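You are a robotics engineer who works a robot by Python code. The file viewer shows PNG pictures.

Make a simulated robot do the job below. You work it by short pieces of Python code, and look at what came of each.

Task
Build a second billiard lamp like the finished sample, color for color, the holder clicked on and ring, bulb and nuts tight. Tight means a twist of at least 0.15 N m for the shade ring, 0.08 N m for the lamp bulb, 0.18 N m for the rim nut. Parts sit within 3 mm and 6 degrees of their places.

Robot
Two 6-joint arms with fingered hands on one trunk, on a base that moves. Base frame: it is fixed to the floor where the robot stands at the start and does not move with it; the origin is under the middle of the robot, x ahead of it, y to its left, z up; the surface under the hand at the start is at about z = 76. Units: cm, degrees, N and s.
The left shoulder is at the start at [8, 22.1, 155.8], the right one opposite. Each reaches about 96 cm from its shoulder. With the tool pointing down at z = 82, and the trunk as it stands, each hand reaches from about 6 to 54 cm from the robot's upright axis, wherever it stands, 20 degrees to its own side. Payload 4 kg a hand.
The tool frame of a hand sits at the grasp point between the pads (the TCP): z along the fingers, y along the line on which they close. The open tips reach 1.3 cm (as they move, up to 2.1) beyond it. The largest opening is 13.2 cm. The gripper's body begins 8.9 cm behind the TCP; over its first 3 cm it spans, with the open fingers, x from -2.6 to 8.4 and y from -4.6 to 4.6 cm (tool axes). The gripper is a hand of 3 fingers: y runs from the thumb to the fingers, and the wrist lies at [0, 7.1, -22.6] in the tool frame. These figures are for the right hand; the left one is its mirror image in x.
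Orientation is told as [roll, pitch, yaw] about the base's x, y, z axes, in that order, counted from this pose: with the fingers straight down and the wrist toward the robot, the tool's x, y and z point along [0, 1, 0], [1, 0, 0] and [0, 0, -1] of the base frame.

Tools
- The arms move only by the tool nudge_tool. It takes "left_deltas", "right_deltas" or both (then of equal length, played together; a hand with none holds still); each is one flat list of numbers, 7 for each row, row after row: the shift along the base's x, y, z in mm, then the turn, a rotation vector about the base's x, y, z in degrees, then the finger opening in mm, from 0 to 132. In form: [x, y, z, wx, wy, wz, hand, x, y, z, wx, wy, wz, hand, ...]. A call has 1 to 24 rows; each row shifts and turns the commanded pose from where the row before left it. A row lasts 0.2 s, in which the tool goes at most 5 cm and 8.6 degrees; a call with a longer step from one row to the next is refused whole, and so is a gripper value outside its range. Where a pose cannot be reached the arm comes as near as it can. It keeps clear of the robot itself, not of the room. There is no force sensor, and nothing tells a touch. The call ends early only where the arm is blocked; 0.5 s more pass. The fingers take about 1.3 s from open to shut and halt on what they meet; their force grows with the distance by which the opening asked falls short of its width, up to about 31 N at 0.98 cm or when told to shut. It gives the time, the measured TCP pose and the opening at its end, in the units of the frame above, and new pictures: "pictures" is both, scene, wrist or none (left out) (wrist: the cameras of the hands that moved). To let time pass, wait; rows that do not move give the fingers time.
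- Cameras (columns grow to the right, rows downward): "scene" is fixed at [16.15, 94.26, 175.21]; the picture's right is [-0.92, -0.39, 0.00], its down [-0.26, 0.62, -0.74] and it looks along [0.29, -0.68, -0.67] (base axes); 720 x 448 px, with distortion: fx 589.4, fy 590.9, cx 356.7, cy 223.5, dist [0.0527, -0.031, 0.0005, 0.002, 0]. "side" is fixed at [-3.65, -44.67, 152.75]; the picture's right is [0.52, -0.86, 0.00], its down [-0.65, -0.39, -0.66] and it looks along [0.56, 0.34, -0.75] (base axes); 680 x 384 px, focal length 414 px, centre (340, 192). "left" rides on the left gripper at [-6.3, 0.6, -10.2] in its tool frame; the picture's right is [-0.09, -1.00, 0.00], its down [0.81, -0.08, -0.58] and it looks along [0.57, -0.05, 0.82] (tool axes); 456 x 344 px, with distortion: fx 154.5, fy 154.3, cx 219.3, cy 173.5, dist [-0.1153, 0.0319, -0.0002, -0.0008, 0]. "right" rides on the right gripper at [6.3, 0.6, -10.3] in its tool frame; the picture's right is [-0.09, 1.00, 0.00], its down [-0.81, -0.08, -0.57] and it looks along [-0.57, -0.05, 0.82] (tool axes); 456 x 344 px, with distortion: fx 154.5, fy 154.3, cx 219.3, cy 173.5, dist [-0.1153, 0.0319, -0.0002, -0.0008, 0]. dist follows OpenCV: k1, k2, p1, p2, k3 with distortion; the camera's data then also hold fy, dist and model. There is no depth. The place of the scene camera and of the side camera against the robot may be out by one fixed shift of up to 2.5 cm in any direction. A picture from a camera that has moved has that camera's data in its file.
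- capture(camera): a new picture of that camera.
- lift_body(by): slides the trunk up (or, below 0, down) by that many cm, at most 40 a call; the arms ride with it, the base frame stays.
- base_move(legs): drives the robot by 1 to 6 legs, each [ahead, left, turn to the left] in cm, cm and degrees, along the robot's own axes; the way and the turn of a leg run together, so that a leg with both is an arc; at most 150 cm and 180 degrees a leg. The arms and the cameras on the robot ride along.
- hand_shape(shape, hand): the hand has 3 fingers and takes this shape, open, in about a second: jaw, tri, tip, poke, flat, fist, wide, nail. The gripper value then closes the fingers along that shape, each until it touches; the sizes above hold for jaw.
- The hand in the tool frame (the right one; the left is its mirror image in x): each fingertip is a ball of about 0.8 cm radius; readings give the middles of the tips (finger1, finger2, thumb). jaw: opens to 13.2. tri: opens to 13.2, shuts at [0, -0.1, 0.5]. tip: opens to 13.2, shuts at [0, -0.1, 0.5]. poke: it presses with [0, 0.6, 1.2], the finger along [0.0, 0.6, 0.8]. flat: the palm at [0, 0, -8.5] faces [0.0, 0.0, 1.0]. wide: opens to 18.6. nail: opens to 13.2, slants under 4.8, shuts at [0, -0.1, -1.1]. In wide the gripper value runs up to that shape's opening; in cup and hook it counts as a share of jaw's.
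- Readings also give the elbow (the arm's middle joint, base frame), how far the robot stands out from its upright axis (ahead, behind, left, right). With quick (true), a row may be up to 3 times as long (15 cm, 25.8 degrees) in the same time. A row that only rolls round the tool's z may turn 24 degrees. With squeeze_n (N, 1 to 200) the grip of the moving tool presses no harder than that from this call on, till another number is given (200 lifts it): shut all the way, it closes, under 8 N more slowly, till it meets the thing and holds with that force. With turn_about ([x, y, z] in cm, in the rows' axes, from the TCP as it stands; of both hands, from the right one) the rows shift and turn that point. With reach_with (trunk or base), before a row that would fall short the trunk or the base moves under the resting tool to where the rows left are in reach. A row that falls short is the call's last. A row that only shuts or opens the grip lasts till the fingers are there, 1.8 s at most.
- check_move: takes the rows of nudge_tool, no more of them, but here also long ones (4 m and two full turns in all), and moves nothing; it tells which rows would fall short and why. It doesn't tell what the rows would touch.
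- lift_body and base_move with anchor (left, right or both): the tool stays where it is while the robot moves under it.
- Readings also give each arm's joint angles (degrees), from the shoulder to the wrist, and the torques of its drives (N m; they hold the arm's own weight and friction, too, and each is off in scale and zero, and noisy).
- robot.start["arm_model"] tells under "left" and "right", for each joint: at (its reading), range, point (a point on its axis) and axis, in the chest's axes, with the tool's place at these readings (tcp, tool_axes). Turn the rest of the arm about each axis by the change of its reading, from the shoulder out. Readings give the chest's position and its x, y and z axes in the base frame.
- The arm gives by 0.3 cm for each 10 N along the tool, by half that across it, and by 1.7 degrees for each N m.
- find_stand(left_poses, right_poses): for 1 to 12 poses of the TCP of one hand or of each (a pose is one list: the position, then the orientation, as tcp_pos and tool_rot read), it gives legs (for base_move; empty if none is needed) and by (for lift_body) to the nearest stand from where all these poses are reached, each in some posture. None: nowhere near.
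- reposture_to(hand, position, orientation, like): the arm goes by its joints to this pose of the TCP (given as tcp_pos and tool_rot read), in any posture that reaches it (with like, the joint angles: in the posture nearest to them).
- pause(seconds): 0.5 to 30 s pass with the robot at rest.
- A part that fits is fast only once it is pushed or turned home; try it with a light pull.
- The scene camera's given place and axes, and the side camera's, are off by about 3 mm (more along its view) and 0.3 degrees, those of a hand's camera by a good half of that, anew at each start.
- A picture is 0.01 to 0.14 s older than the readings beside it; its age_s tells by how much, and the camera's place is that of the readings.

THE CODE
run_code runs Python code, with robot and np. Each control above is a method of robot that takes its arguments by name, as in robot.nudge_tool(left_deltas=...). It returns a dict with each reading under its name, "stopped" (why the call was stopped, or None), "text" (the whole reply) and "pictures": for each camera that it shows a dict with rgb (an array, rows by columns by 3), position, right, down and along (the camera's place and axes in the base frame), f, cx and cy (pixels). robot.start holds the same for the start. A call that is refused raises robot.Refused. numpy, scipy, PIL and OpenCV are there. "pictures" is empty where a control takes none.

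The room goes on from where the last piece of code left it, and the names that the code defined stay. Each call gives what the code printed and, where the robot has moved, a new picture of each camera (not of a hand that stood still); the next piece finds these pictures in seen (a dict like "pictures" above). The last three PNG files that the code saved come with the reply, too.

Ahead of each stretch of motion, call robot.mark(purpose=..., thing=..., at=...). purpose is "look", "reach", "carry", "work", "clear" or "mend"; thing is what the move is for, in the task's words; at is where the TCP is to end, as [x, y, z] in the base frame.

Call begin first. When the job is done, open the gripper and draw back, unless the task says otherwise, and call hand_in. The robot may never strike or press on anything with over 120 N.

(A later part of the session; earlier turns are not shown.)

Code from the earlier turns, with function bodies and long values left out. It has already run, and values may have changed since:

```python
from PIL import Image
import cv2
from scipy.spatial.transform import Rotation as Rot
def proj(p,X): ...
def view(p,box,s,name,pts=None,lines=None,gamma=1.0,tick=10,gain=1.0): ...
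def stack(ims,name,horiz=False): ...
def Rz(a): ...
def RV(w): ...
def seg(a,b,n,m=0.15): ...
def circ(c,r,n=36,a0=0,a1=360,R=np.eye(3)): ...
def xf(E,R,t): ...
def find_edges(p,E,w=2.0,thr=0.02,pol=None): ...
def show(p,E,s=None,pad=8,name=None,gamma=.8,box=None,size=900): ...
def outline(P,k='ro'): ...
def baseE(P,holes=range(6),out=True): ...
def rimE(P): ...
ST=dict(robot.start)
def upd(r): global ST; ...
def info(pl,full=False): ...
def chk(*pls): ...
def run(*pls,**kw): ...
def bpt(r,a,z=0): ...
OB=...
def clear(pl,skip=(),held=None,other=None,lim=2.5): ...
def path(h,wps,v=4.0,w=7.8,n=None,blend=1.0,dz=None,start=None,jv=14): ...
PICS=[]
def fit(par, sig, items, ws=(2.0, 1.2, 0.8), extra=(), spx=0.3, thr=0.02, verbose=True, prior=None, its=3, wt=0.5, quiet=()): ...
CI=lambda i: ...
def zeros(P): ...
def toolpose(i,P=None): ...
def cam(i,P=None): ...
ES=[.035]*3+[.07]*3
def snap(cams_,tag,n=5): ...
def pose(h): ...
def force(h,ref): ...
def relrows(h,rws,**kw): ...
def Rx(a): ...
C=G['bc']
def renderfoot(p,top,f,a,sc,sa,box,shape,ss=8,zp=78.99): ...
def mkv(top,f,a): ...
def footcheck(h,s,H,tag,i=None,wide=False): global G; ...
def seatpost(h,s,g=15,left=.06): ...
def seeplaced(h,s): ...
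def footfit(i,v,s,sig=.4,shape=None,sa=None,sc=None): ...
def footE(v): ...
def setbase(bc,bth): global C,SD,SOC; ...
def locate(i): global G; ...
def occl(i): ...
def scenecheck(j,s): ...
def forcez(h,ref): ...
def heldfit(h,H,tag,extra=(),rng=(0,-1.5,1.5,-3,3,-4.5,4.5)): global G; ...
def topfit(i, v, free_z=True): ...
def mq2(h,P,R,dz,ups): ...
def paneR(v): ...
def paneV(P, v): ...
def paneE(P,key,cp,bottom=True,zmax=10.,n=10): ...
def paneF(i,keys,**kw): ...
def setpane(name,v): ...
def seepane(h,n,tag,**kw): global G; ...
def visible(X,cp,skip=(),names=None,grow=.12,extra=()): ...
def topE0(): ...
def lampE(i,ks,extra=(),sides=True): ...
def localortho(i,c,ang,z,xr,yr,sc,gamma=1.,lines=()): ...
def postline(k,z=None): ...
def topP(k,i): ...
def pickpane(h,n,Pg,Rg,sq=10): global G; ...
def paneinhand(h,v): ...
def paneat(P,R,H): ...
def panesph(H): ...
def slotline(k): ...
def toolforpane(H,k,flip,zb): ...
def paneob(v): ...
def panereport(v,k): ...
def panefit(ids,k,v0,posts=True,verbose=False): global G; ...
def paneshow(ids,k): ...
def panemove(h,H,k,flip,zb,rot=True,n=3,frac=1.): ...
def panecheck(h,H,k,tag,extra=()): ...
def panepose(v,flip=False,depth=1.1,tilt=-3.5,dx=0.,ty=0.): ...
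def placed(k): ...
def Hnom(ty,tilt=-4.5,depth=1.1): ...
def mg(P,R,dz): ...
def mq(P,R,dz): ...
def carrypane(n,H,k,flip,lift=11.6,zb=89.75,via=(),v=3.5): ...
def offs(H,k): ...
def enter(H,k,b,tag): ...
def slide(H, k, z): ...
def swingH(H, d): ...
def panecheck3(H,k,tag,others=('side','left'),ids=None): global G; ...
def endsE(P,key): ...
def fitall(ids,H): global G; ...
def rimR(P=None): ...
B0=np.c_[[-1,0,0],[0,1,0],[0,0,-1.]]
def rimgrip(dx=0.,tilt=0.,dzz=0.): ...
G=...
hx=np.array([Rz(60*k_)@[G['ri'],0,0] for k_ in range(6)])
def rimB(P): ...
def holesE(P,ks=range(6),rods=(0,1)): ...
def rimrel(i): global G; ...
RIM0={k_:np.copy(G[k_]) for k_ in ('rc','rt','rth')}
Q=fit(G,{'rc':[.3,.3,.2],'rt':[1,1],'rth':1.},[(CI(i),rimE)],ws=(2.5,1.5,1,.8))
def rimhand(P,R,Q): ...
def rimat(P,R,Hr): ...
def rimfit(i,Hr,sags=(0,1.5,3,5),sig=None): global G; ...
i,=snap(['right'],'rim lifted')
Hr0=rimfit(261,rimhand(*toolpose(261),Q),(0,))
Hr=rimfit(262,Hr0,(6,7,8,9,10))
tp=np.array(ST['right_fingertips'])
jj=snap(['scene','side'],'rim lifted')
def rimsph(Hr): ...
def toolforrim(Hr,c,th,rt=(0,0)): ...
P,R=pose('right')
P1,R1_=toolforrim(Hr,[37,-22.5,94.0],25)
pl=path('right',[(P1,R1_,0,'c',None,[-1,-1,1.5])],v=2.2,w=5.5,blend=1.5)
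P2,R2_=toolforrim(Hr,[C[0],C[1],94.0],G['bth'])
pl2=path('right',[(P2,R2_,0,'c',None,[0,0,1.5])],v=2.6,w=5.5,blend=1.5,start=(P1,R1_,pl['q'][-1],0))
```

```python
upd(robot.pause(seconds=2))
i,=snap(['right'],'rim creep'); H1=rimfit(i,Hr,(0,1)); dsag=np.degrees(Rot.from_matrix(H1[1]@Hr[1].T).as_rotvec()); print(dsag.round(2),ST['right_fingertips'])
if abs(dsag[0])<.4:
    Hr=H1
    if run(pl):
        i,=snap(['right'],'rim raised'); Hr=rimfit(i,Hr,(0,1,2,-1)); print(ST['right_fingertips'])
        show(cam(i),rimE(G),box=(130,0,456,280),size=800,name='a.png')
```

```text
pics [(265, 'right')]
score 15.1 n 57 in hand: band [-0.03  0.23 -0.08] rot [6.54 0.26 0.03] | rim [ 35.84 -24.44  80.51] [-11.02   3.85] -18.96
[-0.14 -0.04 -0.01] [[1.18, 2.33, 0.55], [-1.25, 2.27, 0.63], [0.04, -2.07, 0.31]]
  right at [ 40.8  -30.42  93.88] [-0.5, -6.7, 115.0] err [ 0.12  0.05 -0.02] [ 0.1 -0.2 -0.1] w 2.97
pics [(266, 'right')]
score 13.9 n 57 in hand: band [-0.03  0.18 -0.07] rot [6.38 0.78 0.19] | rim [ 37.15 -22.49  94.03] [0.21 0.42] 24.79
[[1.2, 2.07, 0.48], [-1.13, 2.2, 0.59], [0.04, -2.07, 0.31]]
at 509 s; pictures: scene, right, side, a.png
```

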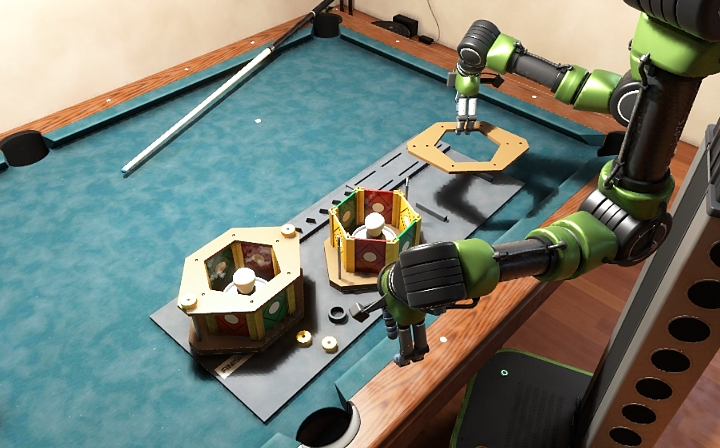

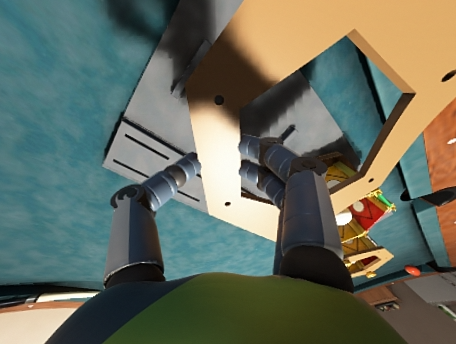

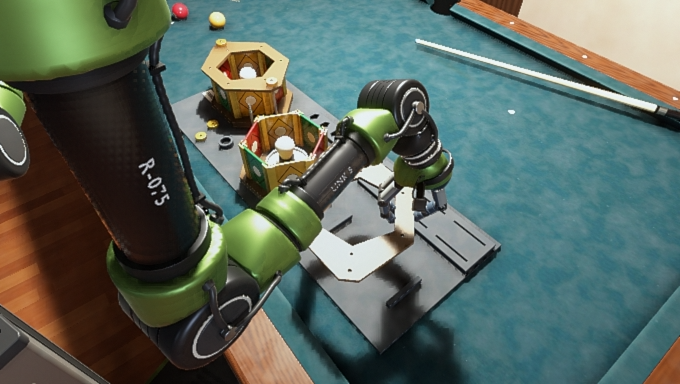

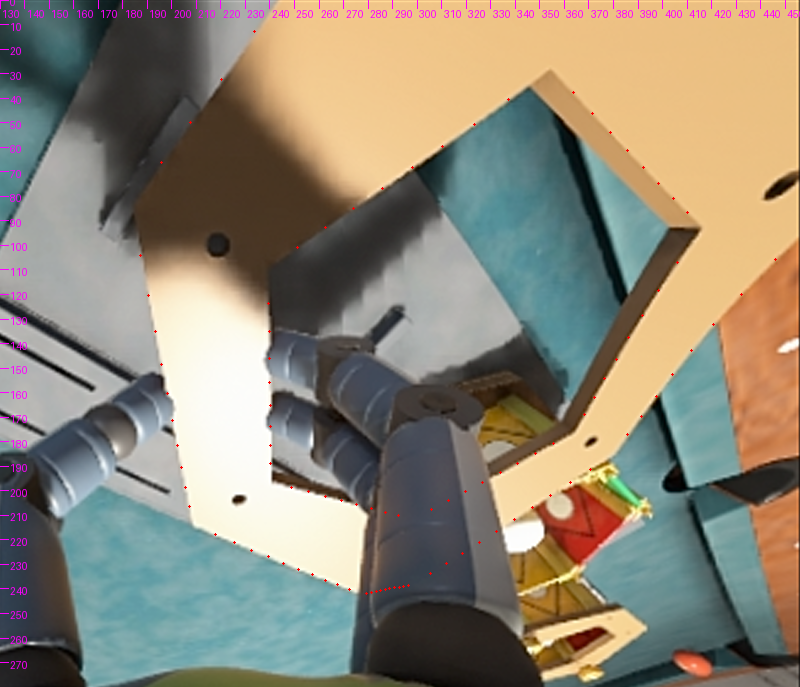

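```python
jj=snap(['scene','side','left'],'lamp before rim')
ims=[]
for j,a in ((252,180),(244,180),(245,180),(225,180),(256,0),(257,0),(252,0),(jj[2],0)):
    X=bpt(12.7,a); pts=np.array([np.r_[X[:2],z] for z in (88,89,90,91,91.35)]); uv=proj(cam(j),pts); c=uv[-2]; r=16
    ims.append(view(cam(j),(c[0]-r,c[1]-r,c[0]+r,c[1]+r),13,None,pts=uv,gamma=.8))
stack([stack(ims[:4],'t.png',True) or Image.open('t.png').copy(),stack(ims[4:],'t.png',True) or Image.open('t.png').copy()],'a.png',False)
import os; os.remove('t.png')
```

```text
pics [(267, 'scene'), (268, 'side'), (269, 'left')]
at 509 s; pictures: a.png
```

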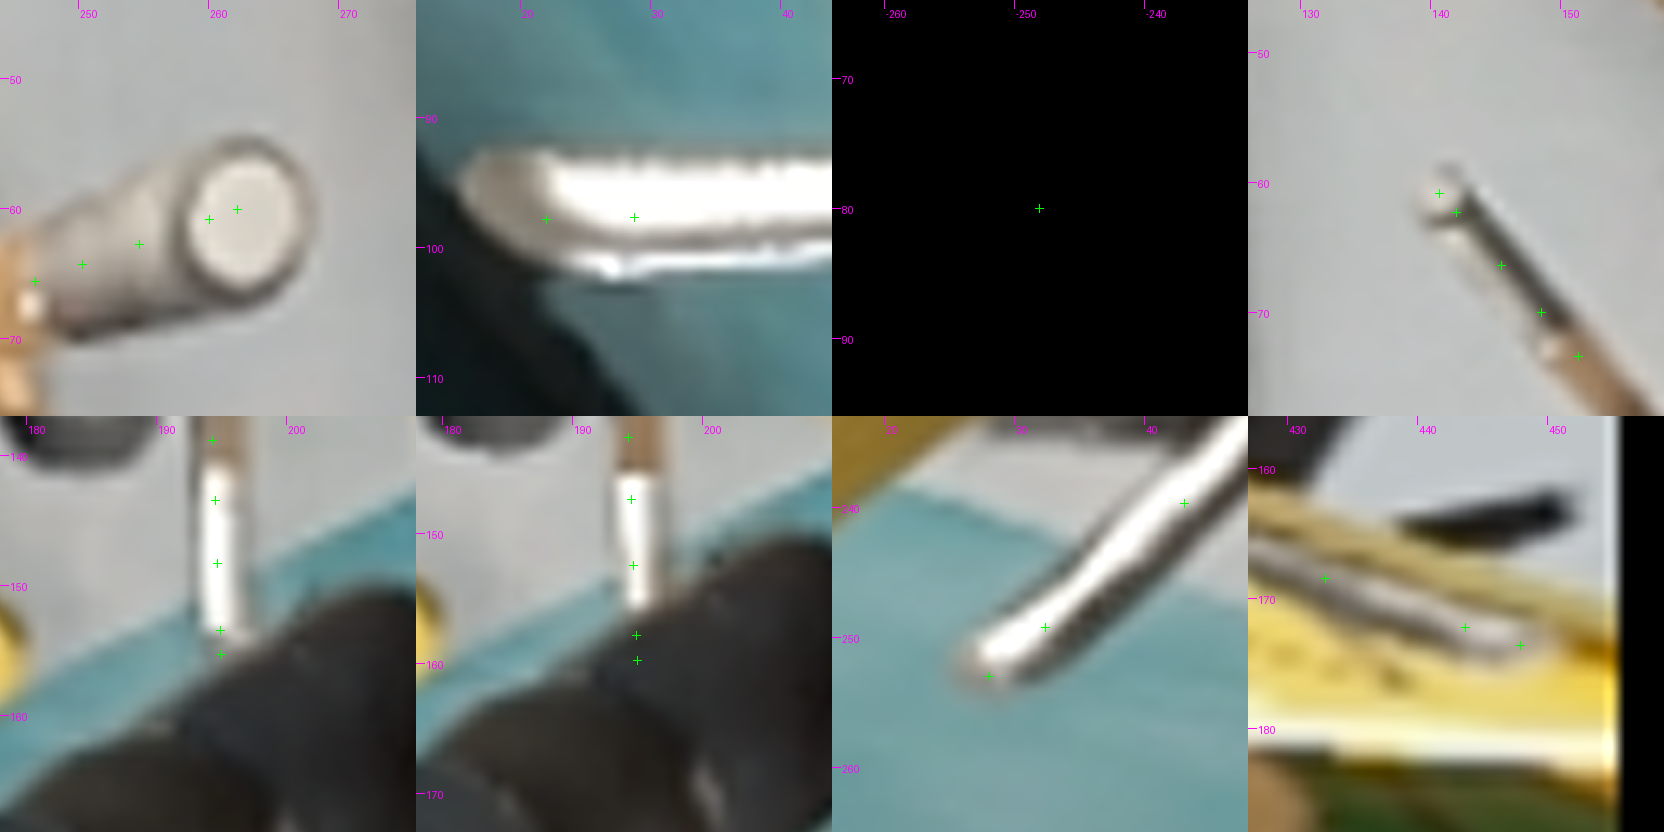

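```python
def locate(i,extra=()):
    global G
    G=fit(G,{'e%d'%i:ES},[(occl(i),baseE),(CI(i),lampE(i,range(6),extra=extra))],prior=zeros(G),verbose=False)
G['dL']=bpt(12.7,0)[:2].copy(); G['dR']=bpt(12.7,180)[:2].copy(); G['dz']=91.47; G['dr']=.3; G['dt']=.235
def rodE(i,key,z0=86,z1=91.1,top=True,n=10,extra=()):
    cp=cam(i)['position']; v=cp[:2]-G[key]; t=np.array([-v[1],v[0],0])/np.linalg.norm(v)
    def f0(P):
        c=np.r_[P[key],0]; E=[seg(c+t*s_*P['dr']+[0,0,z0],c+t*s_*P['dr']+[0,0,z1],n,0.) for s_ in (1,-1)]
        if top: E.append(circ(np.r_[P[key],P['dz']],P['dt'],12))
        return np.vstack(E)
    ok=visible(f0(G)[:,:3],cp,skip=('rodL','rodR'),extra=extra)
    return lambda P:f0(P)[ok]
useR=[252,244,225,229,232,246,249,237,240,243,215,216]; useL=[252,255,256,257,215,216,246,249,219,221]
items=[(CI(j),rodE(j,'dR',z0=84)) for j in useR]+[(CI(j),rodE(j,'dL',z0=84)) for j in useL]
G=fit(G,{'dL':.15,'dR':.15,'dz':.2,'dr':.05,'dt':.05},items,ws=(1.8,1.2,.8))
print(bpt(12.7,0),bpt(12.7,180),np.linalg.norm(G['dL']-G['dR']),(G['dL']+G['dR'])/2,np.degrees(np.arctan2(*(G['dL']-G['dR'])[::-1])))
pins=np.array([G['s%d'%k_][:2] for k_ in range(6)]); print(pins.mean(0),[(round(np.linalg.norm(p_-pins.mean(0)),2),round((np.degrees(np.arctan2(*(p_-pins.mean(0))[::-1]))-15+30)%60-30,2)) for p_ in pins])
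ims=[]
for j,key in ((252,'dR'),(244,'dR'),(225,'dR'),(246,'dR'),(256,'dL'),(252,'dL'),(215,'dL'),(249,'dL')):
    c=proj(cam(j),np.array([np.r_[G[key],91]]))[0]; r=16
    ims.append(show(cam(j),rodE(j,key)(G),box=(c[0]-r,c[1]-r,c[0]+r,c[1]+r),size=400))
W=Image.new('RGB',(1600,800)); [W.paste(im,(400*(n_%4),400*(n_//4))) for n_,im in enumerate(ims)]; W.save('a.png')
```

```text
n,med: 30:0.32 27:0.22 29:0.13 28:0.09 30:0.23 31:0.18 27:0.14 27:0.19 27:0.23 24:0.24 26:0.20 25:0.36 17:0.12 24:0.29 13:0.16 13:0.11 15:0.11 18:0.32 20:0.18 18:0.12 0:0.00 0:0.00
   dL [53.49 15.94] +- [0.01 0.01]
   dR [47.04 -8.45] +- [0. 0.]
   dz 91.426 +- [0.01]
   dr 0.294 +- [0.]
   dt 0.199 +- [0.]
[53.51987487 16.06478871 78.99      ] [47.04012513 -8.49478871 78.99      ] 25.221275705652708 [50.26360993  3.74549149] 75.18892018584562
[50.29800431  3.76657849] [(np.float64(9.52), np.float64(0.15)), (np.float64(9.51), np.float64(0.18)), (np.float64(9.53), np.float64(0.11)), (np.float64(9.51), np.float64(0.41)), (np.float64(9.5), np.float64(0.22)), (np.float64(9.49), np.float64(0.11))]
at 509 s; pictures: a.png
```

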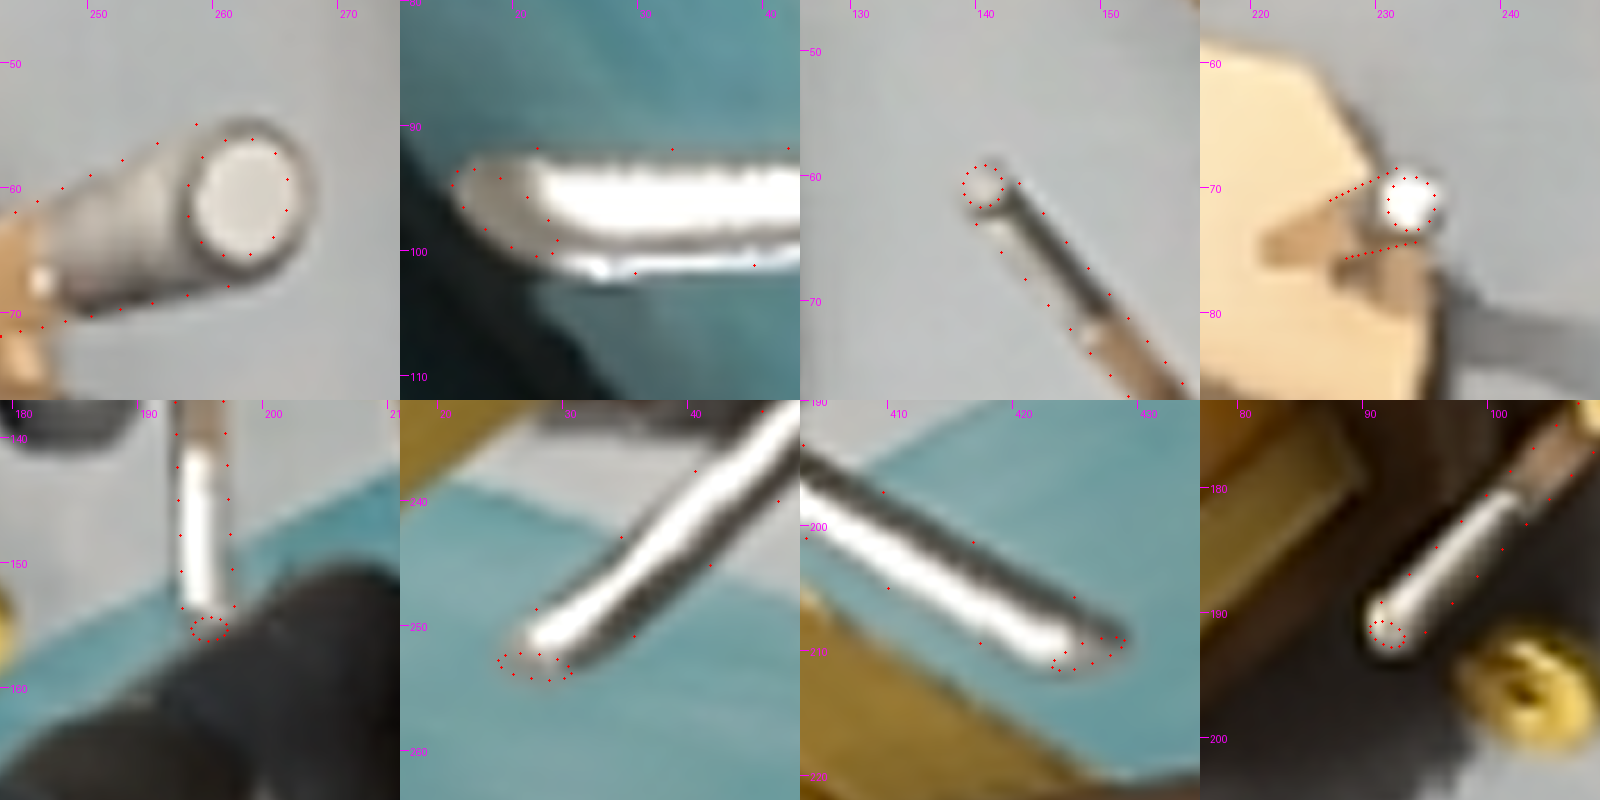

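```python
G['hR']=12.63
def holesE(P,ks=range(6),rods=(0,1)):
    E=[circ(Rz(60*k_)@[P['rv'],0,0],P['rh'],10) for k_ in ks]+[circ(np.array([P['hR']*(1-2*r_),0,0]),P['rH'],10) for r_ in rods]
    return xf(np.vstack(E),rimR(P),P['rc'])
Q=dict(G); Q.update(RIM0); Q=fit(Q,{'hR':.2,'rH':.05,'rv':.1,'rh':.05},[(CI(j),holesE) for j in (235,223,224,253,246,249)])
LC=np.array([50.28,3.755]); LTH=75.2
P2,R2_=toolforrim(Hr,[LC[0],LC[1],92.85],LTH)
pl=path('right',[(P2+[0,0,1.5],R2_,0,'c',None,[0,0,1.0]),(P2,R2_,0,'c',.8)],v=2.6,w=5.5,blend=1.5); info(pl); clear(pl,held=rimsph(Hr)); chk(pl)
if run(pl):
    REFR=dict(ST); ids=snap(['right','scene','side','left'],'rim over rods'); Hr=rimfit(ids[0],Hr,(0,1,-1))
```

```text
n,med: 70:0.09 40:0.09 40:0.10 70:0.17 49:0.28 50:0.16
   hR 12.588 +- [0.01]
   rH 0.346 +- [0.01]
   rv 9.49 +- [0.01]
   rh 0.296 +- [0.01]
right 19 rows; max step 26.0 mm 3.6 deg min margin 31 max dq 5 end q [ -28.   23.    0.   69.  -23.  -67. -133.] max tilt 7
  clear right {'rodR': (0.8, 'held', 19), 'rodL': (0.8, 'held', 19), 's5pin': (2.0, 'held', 19), 's2pin': (2.0, 'held', 19), 's3pin': (2.0, 'held', 19), 's0pin': (2.0, 'held', 19)}
every row is in reach
right fingertips at the last pose, as now bent (base frame): [[56.3, 0.9, 92.5], [56.9, 3.2, 92.4], [60.7, 0.9, 92.3]]
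  right at [58.66  1.43 92.81] [-0.5, -6.5, 165.4] err [-0.04 -0.07  0.05] [-0.3  0.2 -0. ] w 3.02
pics [(270, 'right'), (271, 'scene'), (272, 'side'), (273, 'left')]
score 7.2 n 37 in hand: band [ 0.04  0.03 -0.26] rot [7.33 1.16 0.72] | rim [50.4   3.67 92.94] [-0.79 -0.7 ] 74.67
at 514 s; pictures: scene, right, side
```

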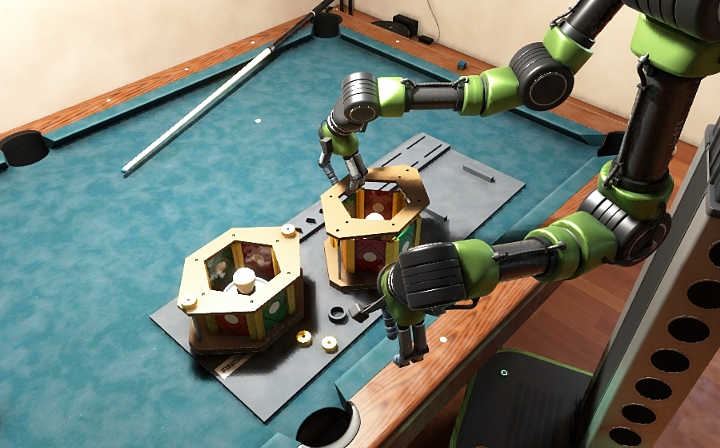

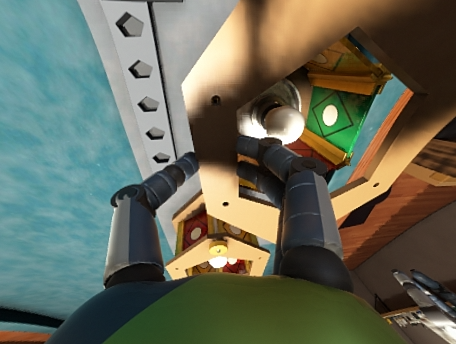

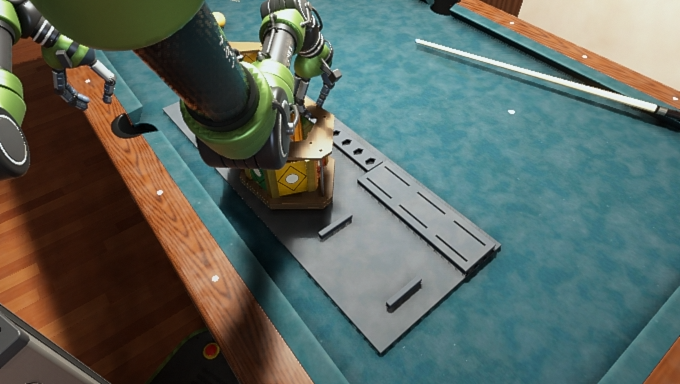

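```python
G['hR']=12.6
H266=rimhand(*toolpose(266),{**G,**rimat(*toolpose(266),(np.zeros(3),np.eye(3)))})
Hprev=rimfit(266,(np.array([-.03,.18,-.07])-RV([6.38,.78,.19])@B0@[0,-8.55,0],RV([6.38,.78,.19])@B0),(0,))
Hr=rimfit(270,Hprev,(-4,-3,-2,-1,0)); print(ST['right_fingertips'],force('right',PICS[266]['st']))
E=np.vstack([rimE(G),holesE(G)])
show(cam(270),E,box=(130,0,456,280),size=1000,name='a.png',gamma=.6)
stack([show(cam(271),E,size=800),show(cam(272),E,box=(290,90,350,200),size=600),show(cam(273),E,box=(330,130,456,260),size=600)],'b.png',True)
```

```text
score 13.9 n 57 in hand: band [-0.03  0.18 -0.07] rot [6.38 0.79 0.2 ] | rim [ 37.15 -22.49  94.03] [0.21 0.43] 24.78
score 12.3 n 55 in hand: band [-0.02 -0.01 -0.05] rot [3.47 0.85 0.18] | rim [50.43  3.66 93.3 ] [0.52 2.94] 75.21
[[1.22, 2.16, 0.41], [-1.21, 2.11, 0.53], [-0.04, -2.34, 0.31]] F [-2.8 -1.3 -9.3] M [ 0.08 -0.93 -0.04] dtq [ 0.53  9.67  0.84  0.17  0.11 -0.02]
at 514 s; pictures: a.png, b.png
```

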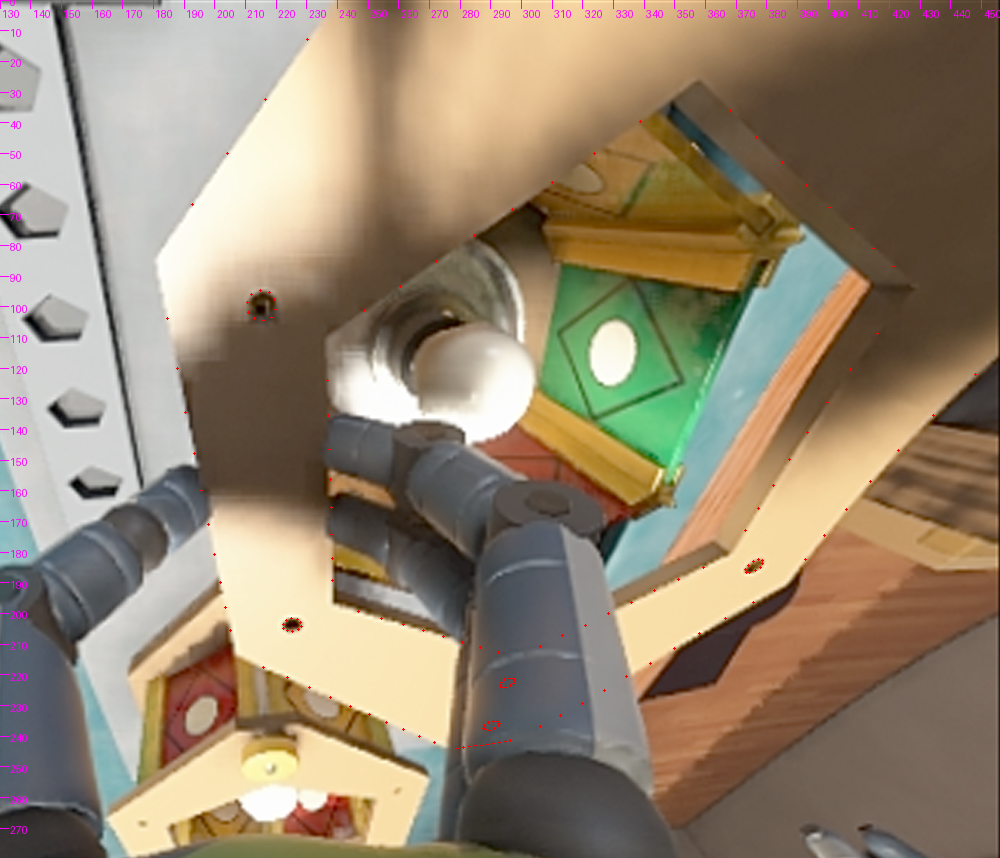

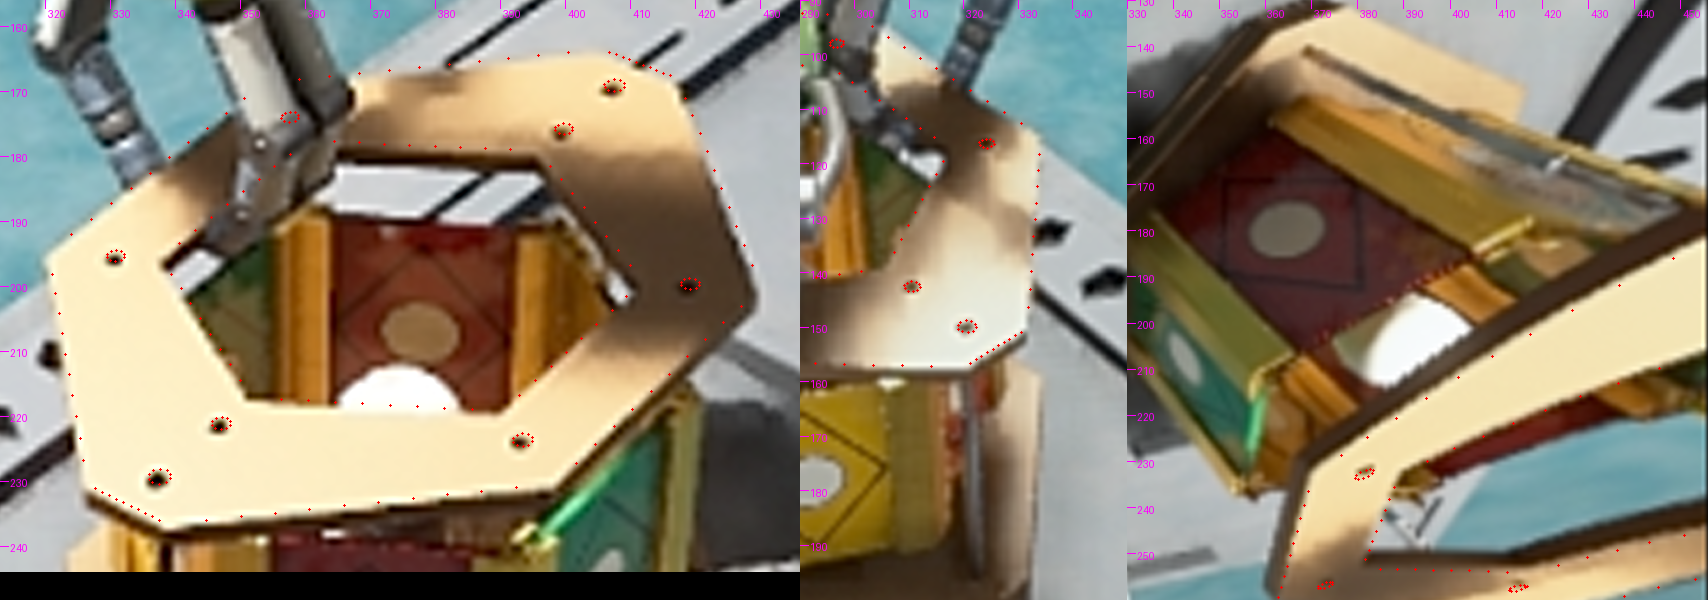

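```python
def rimhide(X,cp,Q=None,grow=.15):
    # True where the rim hides X from cp
    Q=Q or G; Rr=rimR(Q); a=(X-Q['rc'])@Rr; c=(cp-Q['rc'])@Rr; hid=np.zeros(len(X),bool); o=outline(Q)[:,:2].astype(np.float32); h_=hx[:,:2].astype(np.float32)
    for z in (0,-.4,-.8):
        t=(z-a[:,2])/(c[2]-a[:,2]); p=a+(c-a)*t[:,None]
        for n_ in np.where((t>0.003)&(t<1))[0]:
            q=(float(p[n_,0]),float(p[n_,1]))
            if cv2.pointPolygonTest(o,q,True)>-grow and cv2.pointPolygonTest(h_,q,True)<grow: hid[n_]=True
    return hid
def under(f,i):
    ok=~rimhide(f(G)[:,:3],cam(i)['position']); return lambda P:f(P)[ok]
def baseV(i):
    E=baseE(G); ok=visible(E[:,:3],cam(i)['position'])&~rimhide(E[:,:3],cam(i)['position']); return lambda P:baseE(P)[ok]
def rimall(P): return np.vstack([rimE(P),holesE(P)])
def rimreport(Q=None):
    Q=Q or G; Rr=rimR(Q); out=[]
    for nm,sg_,key in (('L',1,'dL'),('R',-1,'dR')):
        h_=Q['rc']+Rr@[sg_*Q['hR'],0,-.8]; rod=np.r_[LC,0]+Rz(LTH)@[sg_*12.6,0,0]; d=(h_-rod)@Rz(LTH); out.append(d)
    print('   holes vs rods (along, toward robot, z): L',out[0].round(2),'R',out[1].round(2),'| tilt',(np.r_[Q['rt'],0]@Rz(LTH))[:2].round(2),'yaw %.2f'%(Q['rth']-LTH)); return np.array(out)
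def rimcheck(Hr,tag,ids=None,sags=(0,1,-1,2,3,-2),cams=('right','scene','side','left')):
    global G
    ids=ids or snap(list(cams),tag); i=ids[0]; G['e%d'%i]=np.zeros(6); Hn=rimfit(i,Hr,sags); rimreport()
    sig={'rc':[.2,.2,.2],'rt':[1,1],'rth':.5}; items=[]
    for j in ids:
        c=PICS[j]['cam']; w=1. if c=='right' else .6
        items+=[(CI(j),rimall,w),(CI(j),under(lampE(j,range(6)),j),w),(CI(j),baseV(j),w),(CI(j),under(rodE(j,'dL',z0=81,top=False),j),w),(CI(j),under(rodE(j,'dR',z0=81,top=False),j),w)]
        if c in('left','right'): sig['e%d'%j]=ES
        else: sig['cD' if c=='side' else 'cS']=[.05]*3+[.03]*3
    items=[it for it in items if len(it[1](G))]
    Q=fit(G,sig,items,ws=(1.2,.9,.7),prior=zeros(G),verbose=False)
    for k_ in sig:
        if k_ not in('cD','cS'): G[k_]=Q[k_]
    print('   e',G['e%d'%i].round(2)); d=rimreport()
    ims=[]
    for j in ids:
        E=np.vstack([rimall(G),under(lampE(j,range(6)),j)(G),baseV(j)(G),under(rodE(j,'dL',z0=81,top=False),j)(G),under(rodE(j,'dR',z0=81,top=False),j)(G)])
        bx={'right':(150,20,440,260),'scene':(315,160,435,295),'side':(250,100,345,215),'left':(310,120,456,265)}[PICS[j]['cam']]
        ims.append(show(cam(j,Q),E,box=bx,size=750,gamma=.7))
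    stack(ims[:2],'a.png',True)
    if len(ims)>2: stack(ims[2:],'b.png',True)
    return rimhand(*pose('right'),G),d,ids
Hc,d,ids=rimcheck(Hr,'',ids=[270,271,272,273],sags=(0,))
```

```text
score 12.0 n 54 in hand: band [-0.02 -0.01 -0.05] rot [3.46 0.85 0.19] | rim [50.43  3.66 93.3 ] [0.52 2.94] 75.2
   holes vs rods (along, toward robot, z): L [-6.000e-02 -1.300e-01  9.245e+01] R [-6.000e-02 -1.300e-01  9.256e+01] | tilt [2.98 0.25] yaw 0.00
   e [ 0.09  0.03  0.01  0.04 -0.09 -0.08]
   holes vs rods (along, toward robot, z): L [-0.   -0.22 92.47] R [-0.   -0.2  92.54] | tilt [2.85 0.17] yaw -0.06
at 514 s; pictures: a.png, b.png
```

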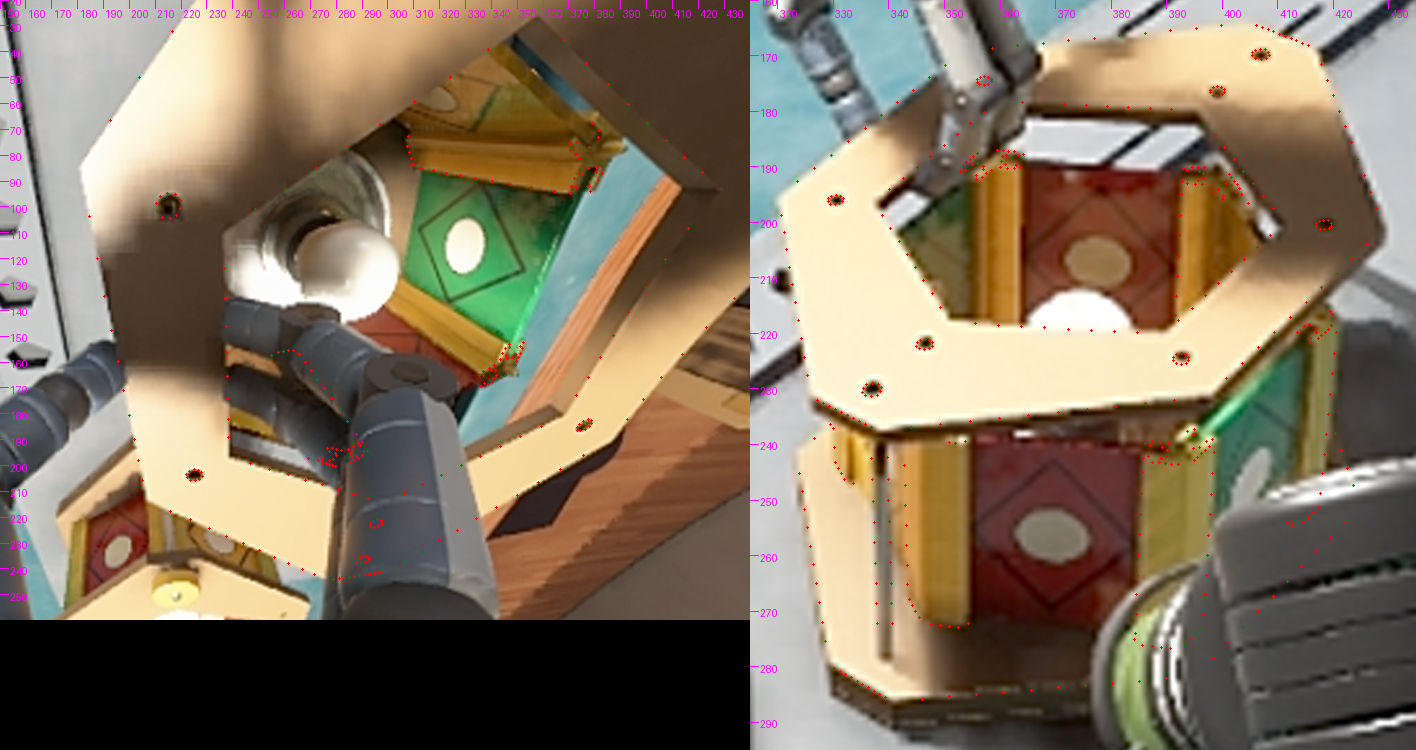

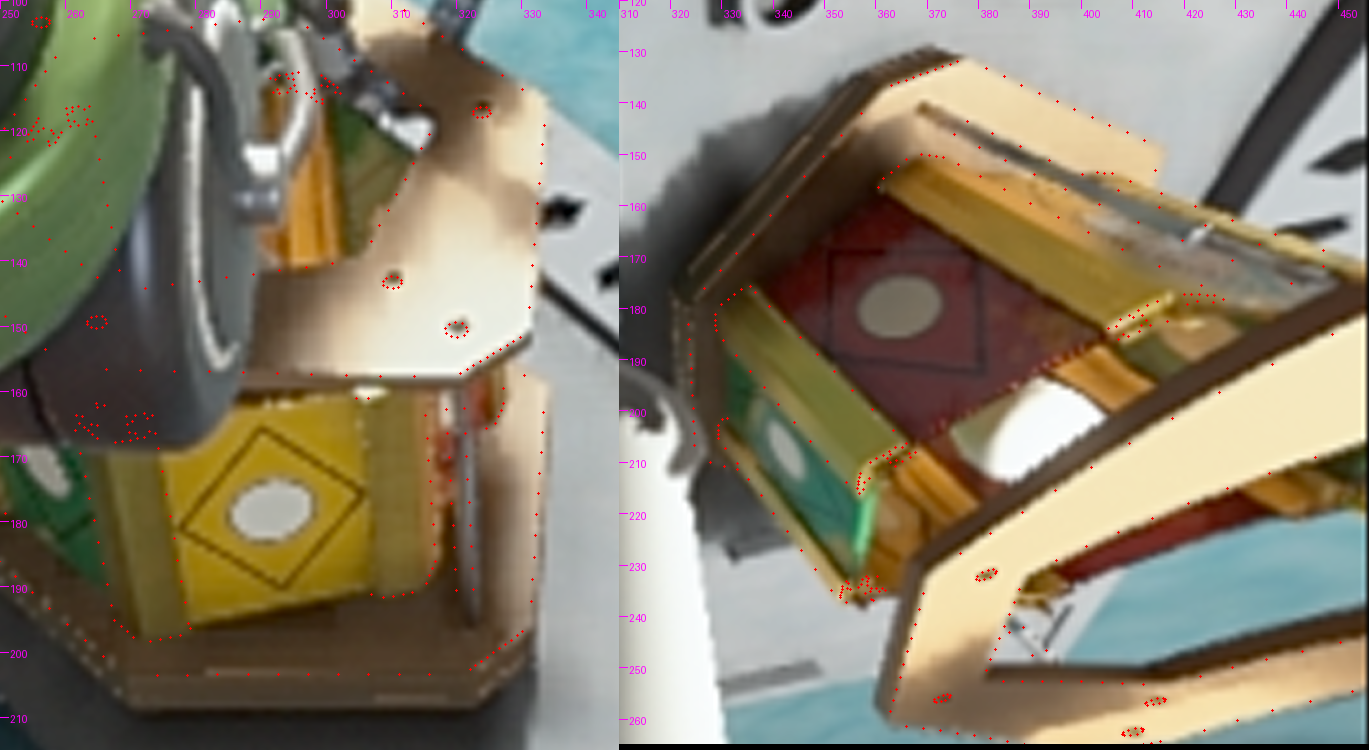

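```python
def rimmove(Hc,z,prof=(.15,.25,.25,.2,.15),frac=1.,rt=(0,0),rot=True):
    P,R=pose('right'); Pt,Rt=toolforrim(Hc,[LC[0],LC[1],z],LTH,rt)
    if not rot: Rt=R; Pt=np.array([LC[0],LC[1],z])-R@Hc[0]
    d=(Pt-P)*10; d[:2]*=frac; dw=np.degrees(Rot.from_matrix(Rt@R.T).as_rotvec()); print('shift',d.round(1),dw.round(2))
    relrows('right',[list(d*f)+list(dw*f)+[0] for f in prof])
rimmove(Hc,92.45)
Hc,d,ids=rimcheck(Hc,'rim close'); print(force('right',REFR))
```

```text
shift [-2.2  0.7 -4.3] [-0.56 -2.8   0.06]
pics [(274, 'right'), (275, 'scene'), (276, 'side'), (277, 'left')]
score 11.9 n 53 in hand: band [-0.03 -0.01 -0.05] rot [3.55 0.86 0.19] | rim [50.22  3.83 92.49] [-0.04  0.53] 75.22
   holes vs rods (along, toward robot, z): L [5.000e-02 8.000e-02 9.165e+01] R [5.000e-02 7.000e-02 9.173e+01] | tilt [0.5  0.18] yaw 0.02
   e [ 0.04 -0.06  0.02  0.01 -0.04  0.03]
   holes vs rods (along, toward robot, z): L [-0.000e+00  2.000e-02  9.167e+01] R [-0.000e+00  1.000e-02  9.176e+01] | tilt [0.45 0.2 ] yaw 0.03
F [-1.2 -0.8  1.2] M [0.23 0.16 0.01] dtq [-0.52  0.12 -0.11 -0.27  0.3   0.  ]
at 515 s; pictures: scene, right, side, a.png, b.png
```

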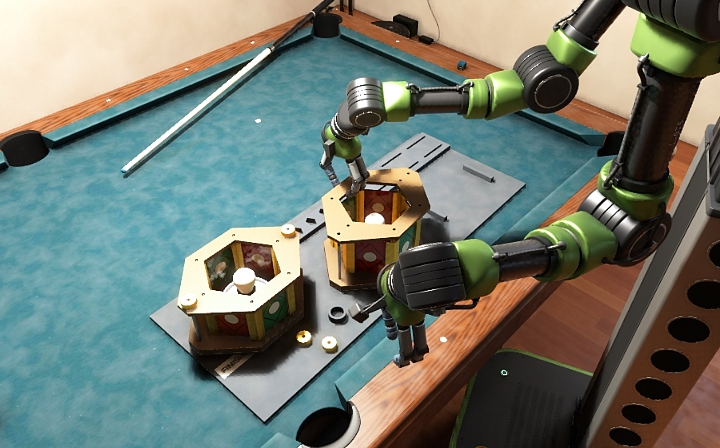

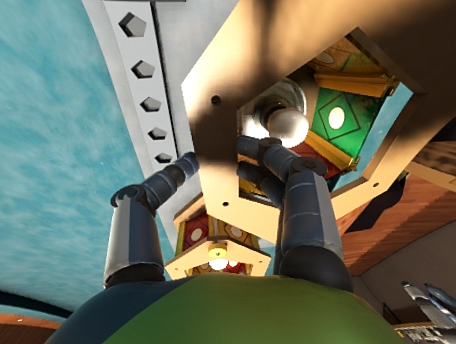

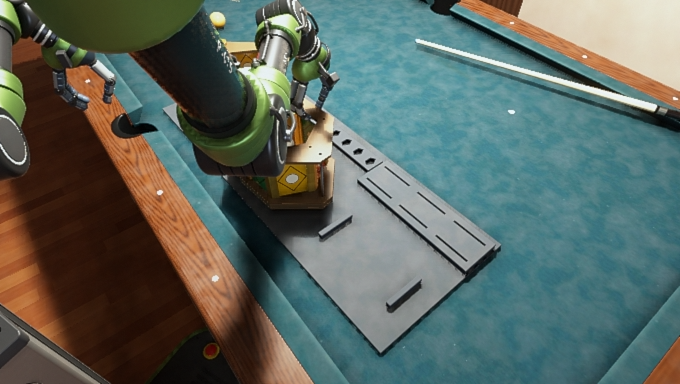

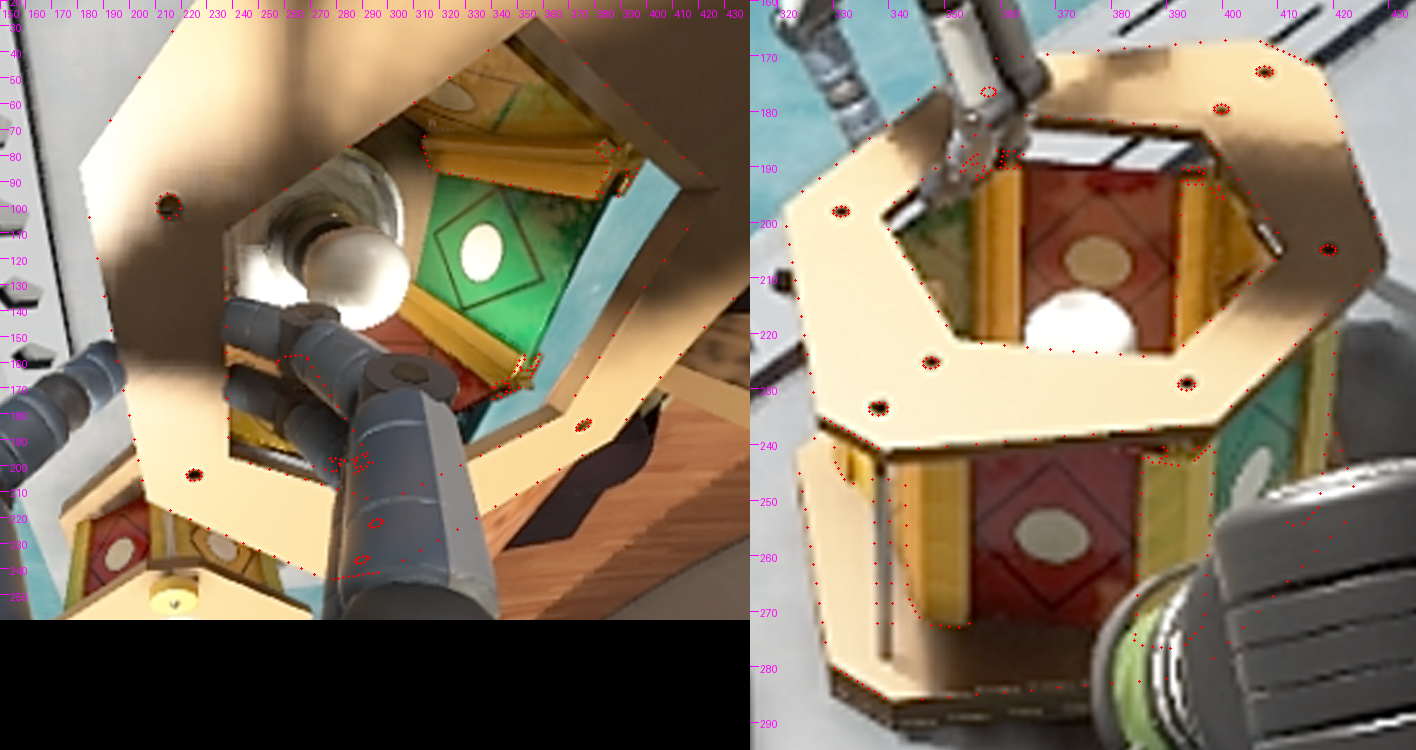

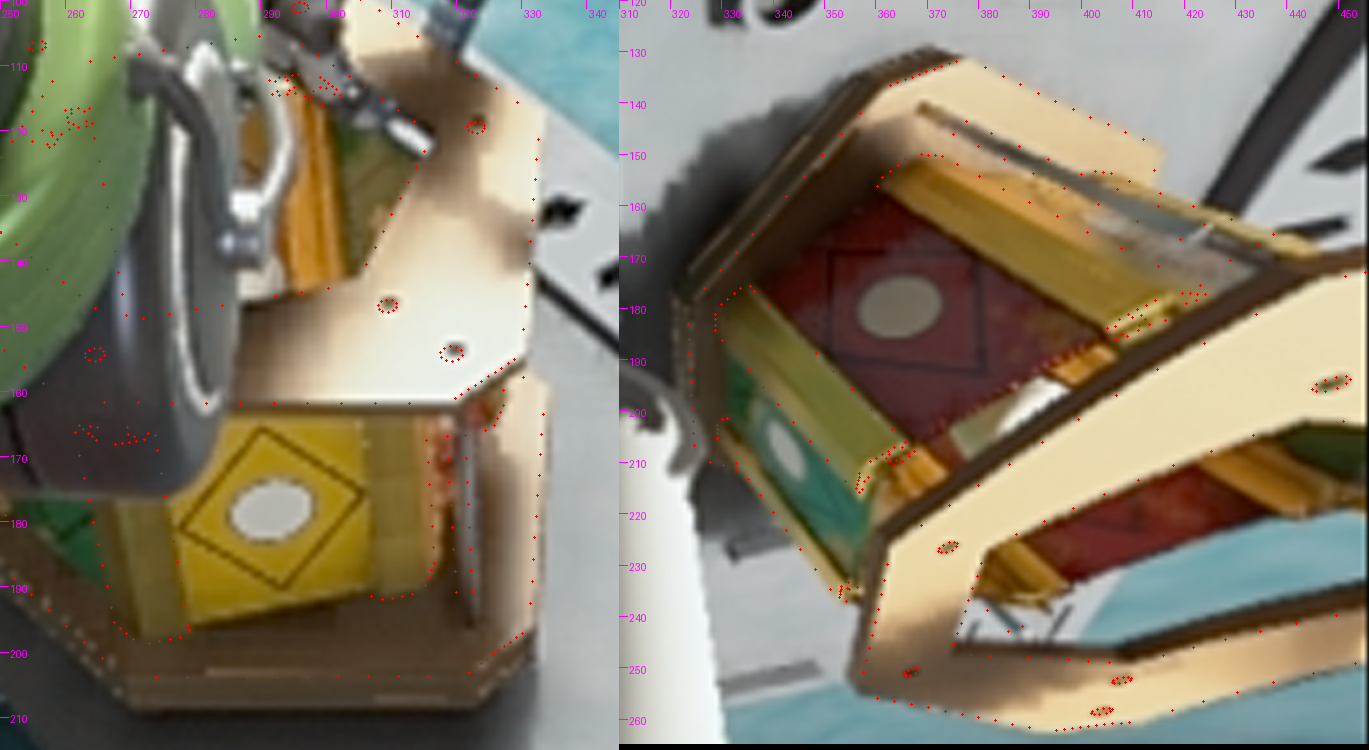

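```python
relrows('right',[[0,0,-x,0,0,0,0] for x in (1.2,1.5,1.8,2.0)]); print(force('right',REFR),ST['right_fingertips'])
Hc2,d,ids=rimcheck(Hc,'rim on rods',sags=(0,1,-1,-2,-3))
```

```text
F [-1.9 -0.1  2.9] M [ 0.13  0.08 -0.02] dtq [ 0.19 -0.6  -0.71 -0.28  0.26 -0.03] [[1.22, 2.16, 0.41], [-1.21, 2.11, 0.53], [-0.04, -2.34, 0.31]]
pics [(278, 'right'), (279, 'scene'), (280, 'side'), (281, 'left')]
score 10.7 n 48 in hand: band [-0.01  0.   -0.04] rot [3.79 0.71 0.32] | rim [50.17  3.66 91.73] [0.01 0.14] 75.11
   holes vs rods (along, toward robot, z): L [-1.200e-01  6.000e-02  9.093e+01] R [-0.12  0.11 90.94] | tilt [0.14 0.03] yaw -0.09
   e [ 0.09 -0.02  0.04  0.01 -0.05 -0.06]
   holes vs rods (along, toward robot, z): L [-1.200e-01 -5.000e-02  9.095e+01] R [-1.200e-01  1.000e-02  9.104e+01] | tilt [-0.02  0.21] yaw -0.14
at 516 s; pictures: scene, right, side, a.png, b.png
```

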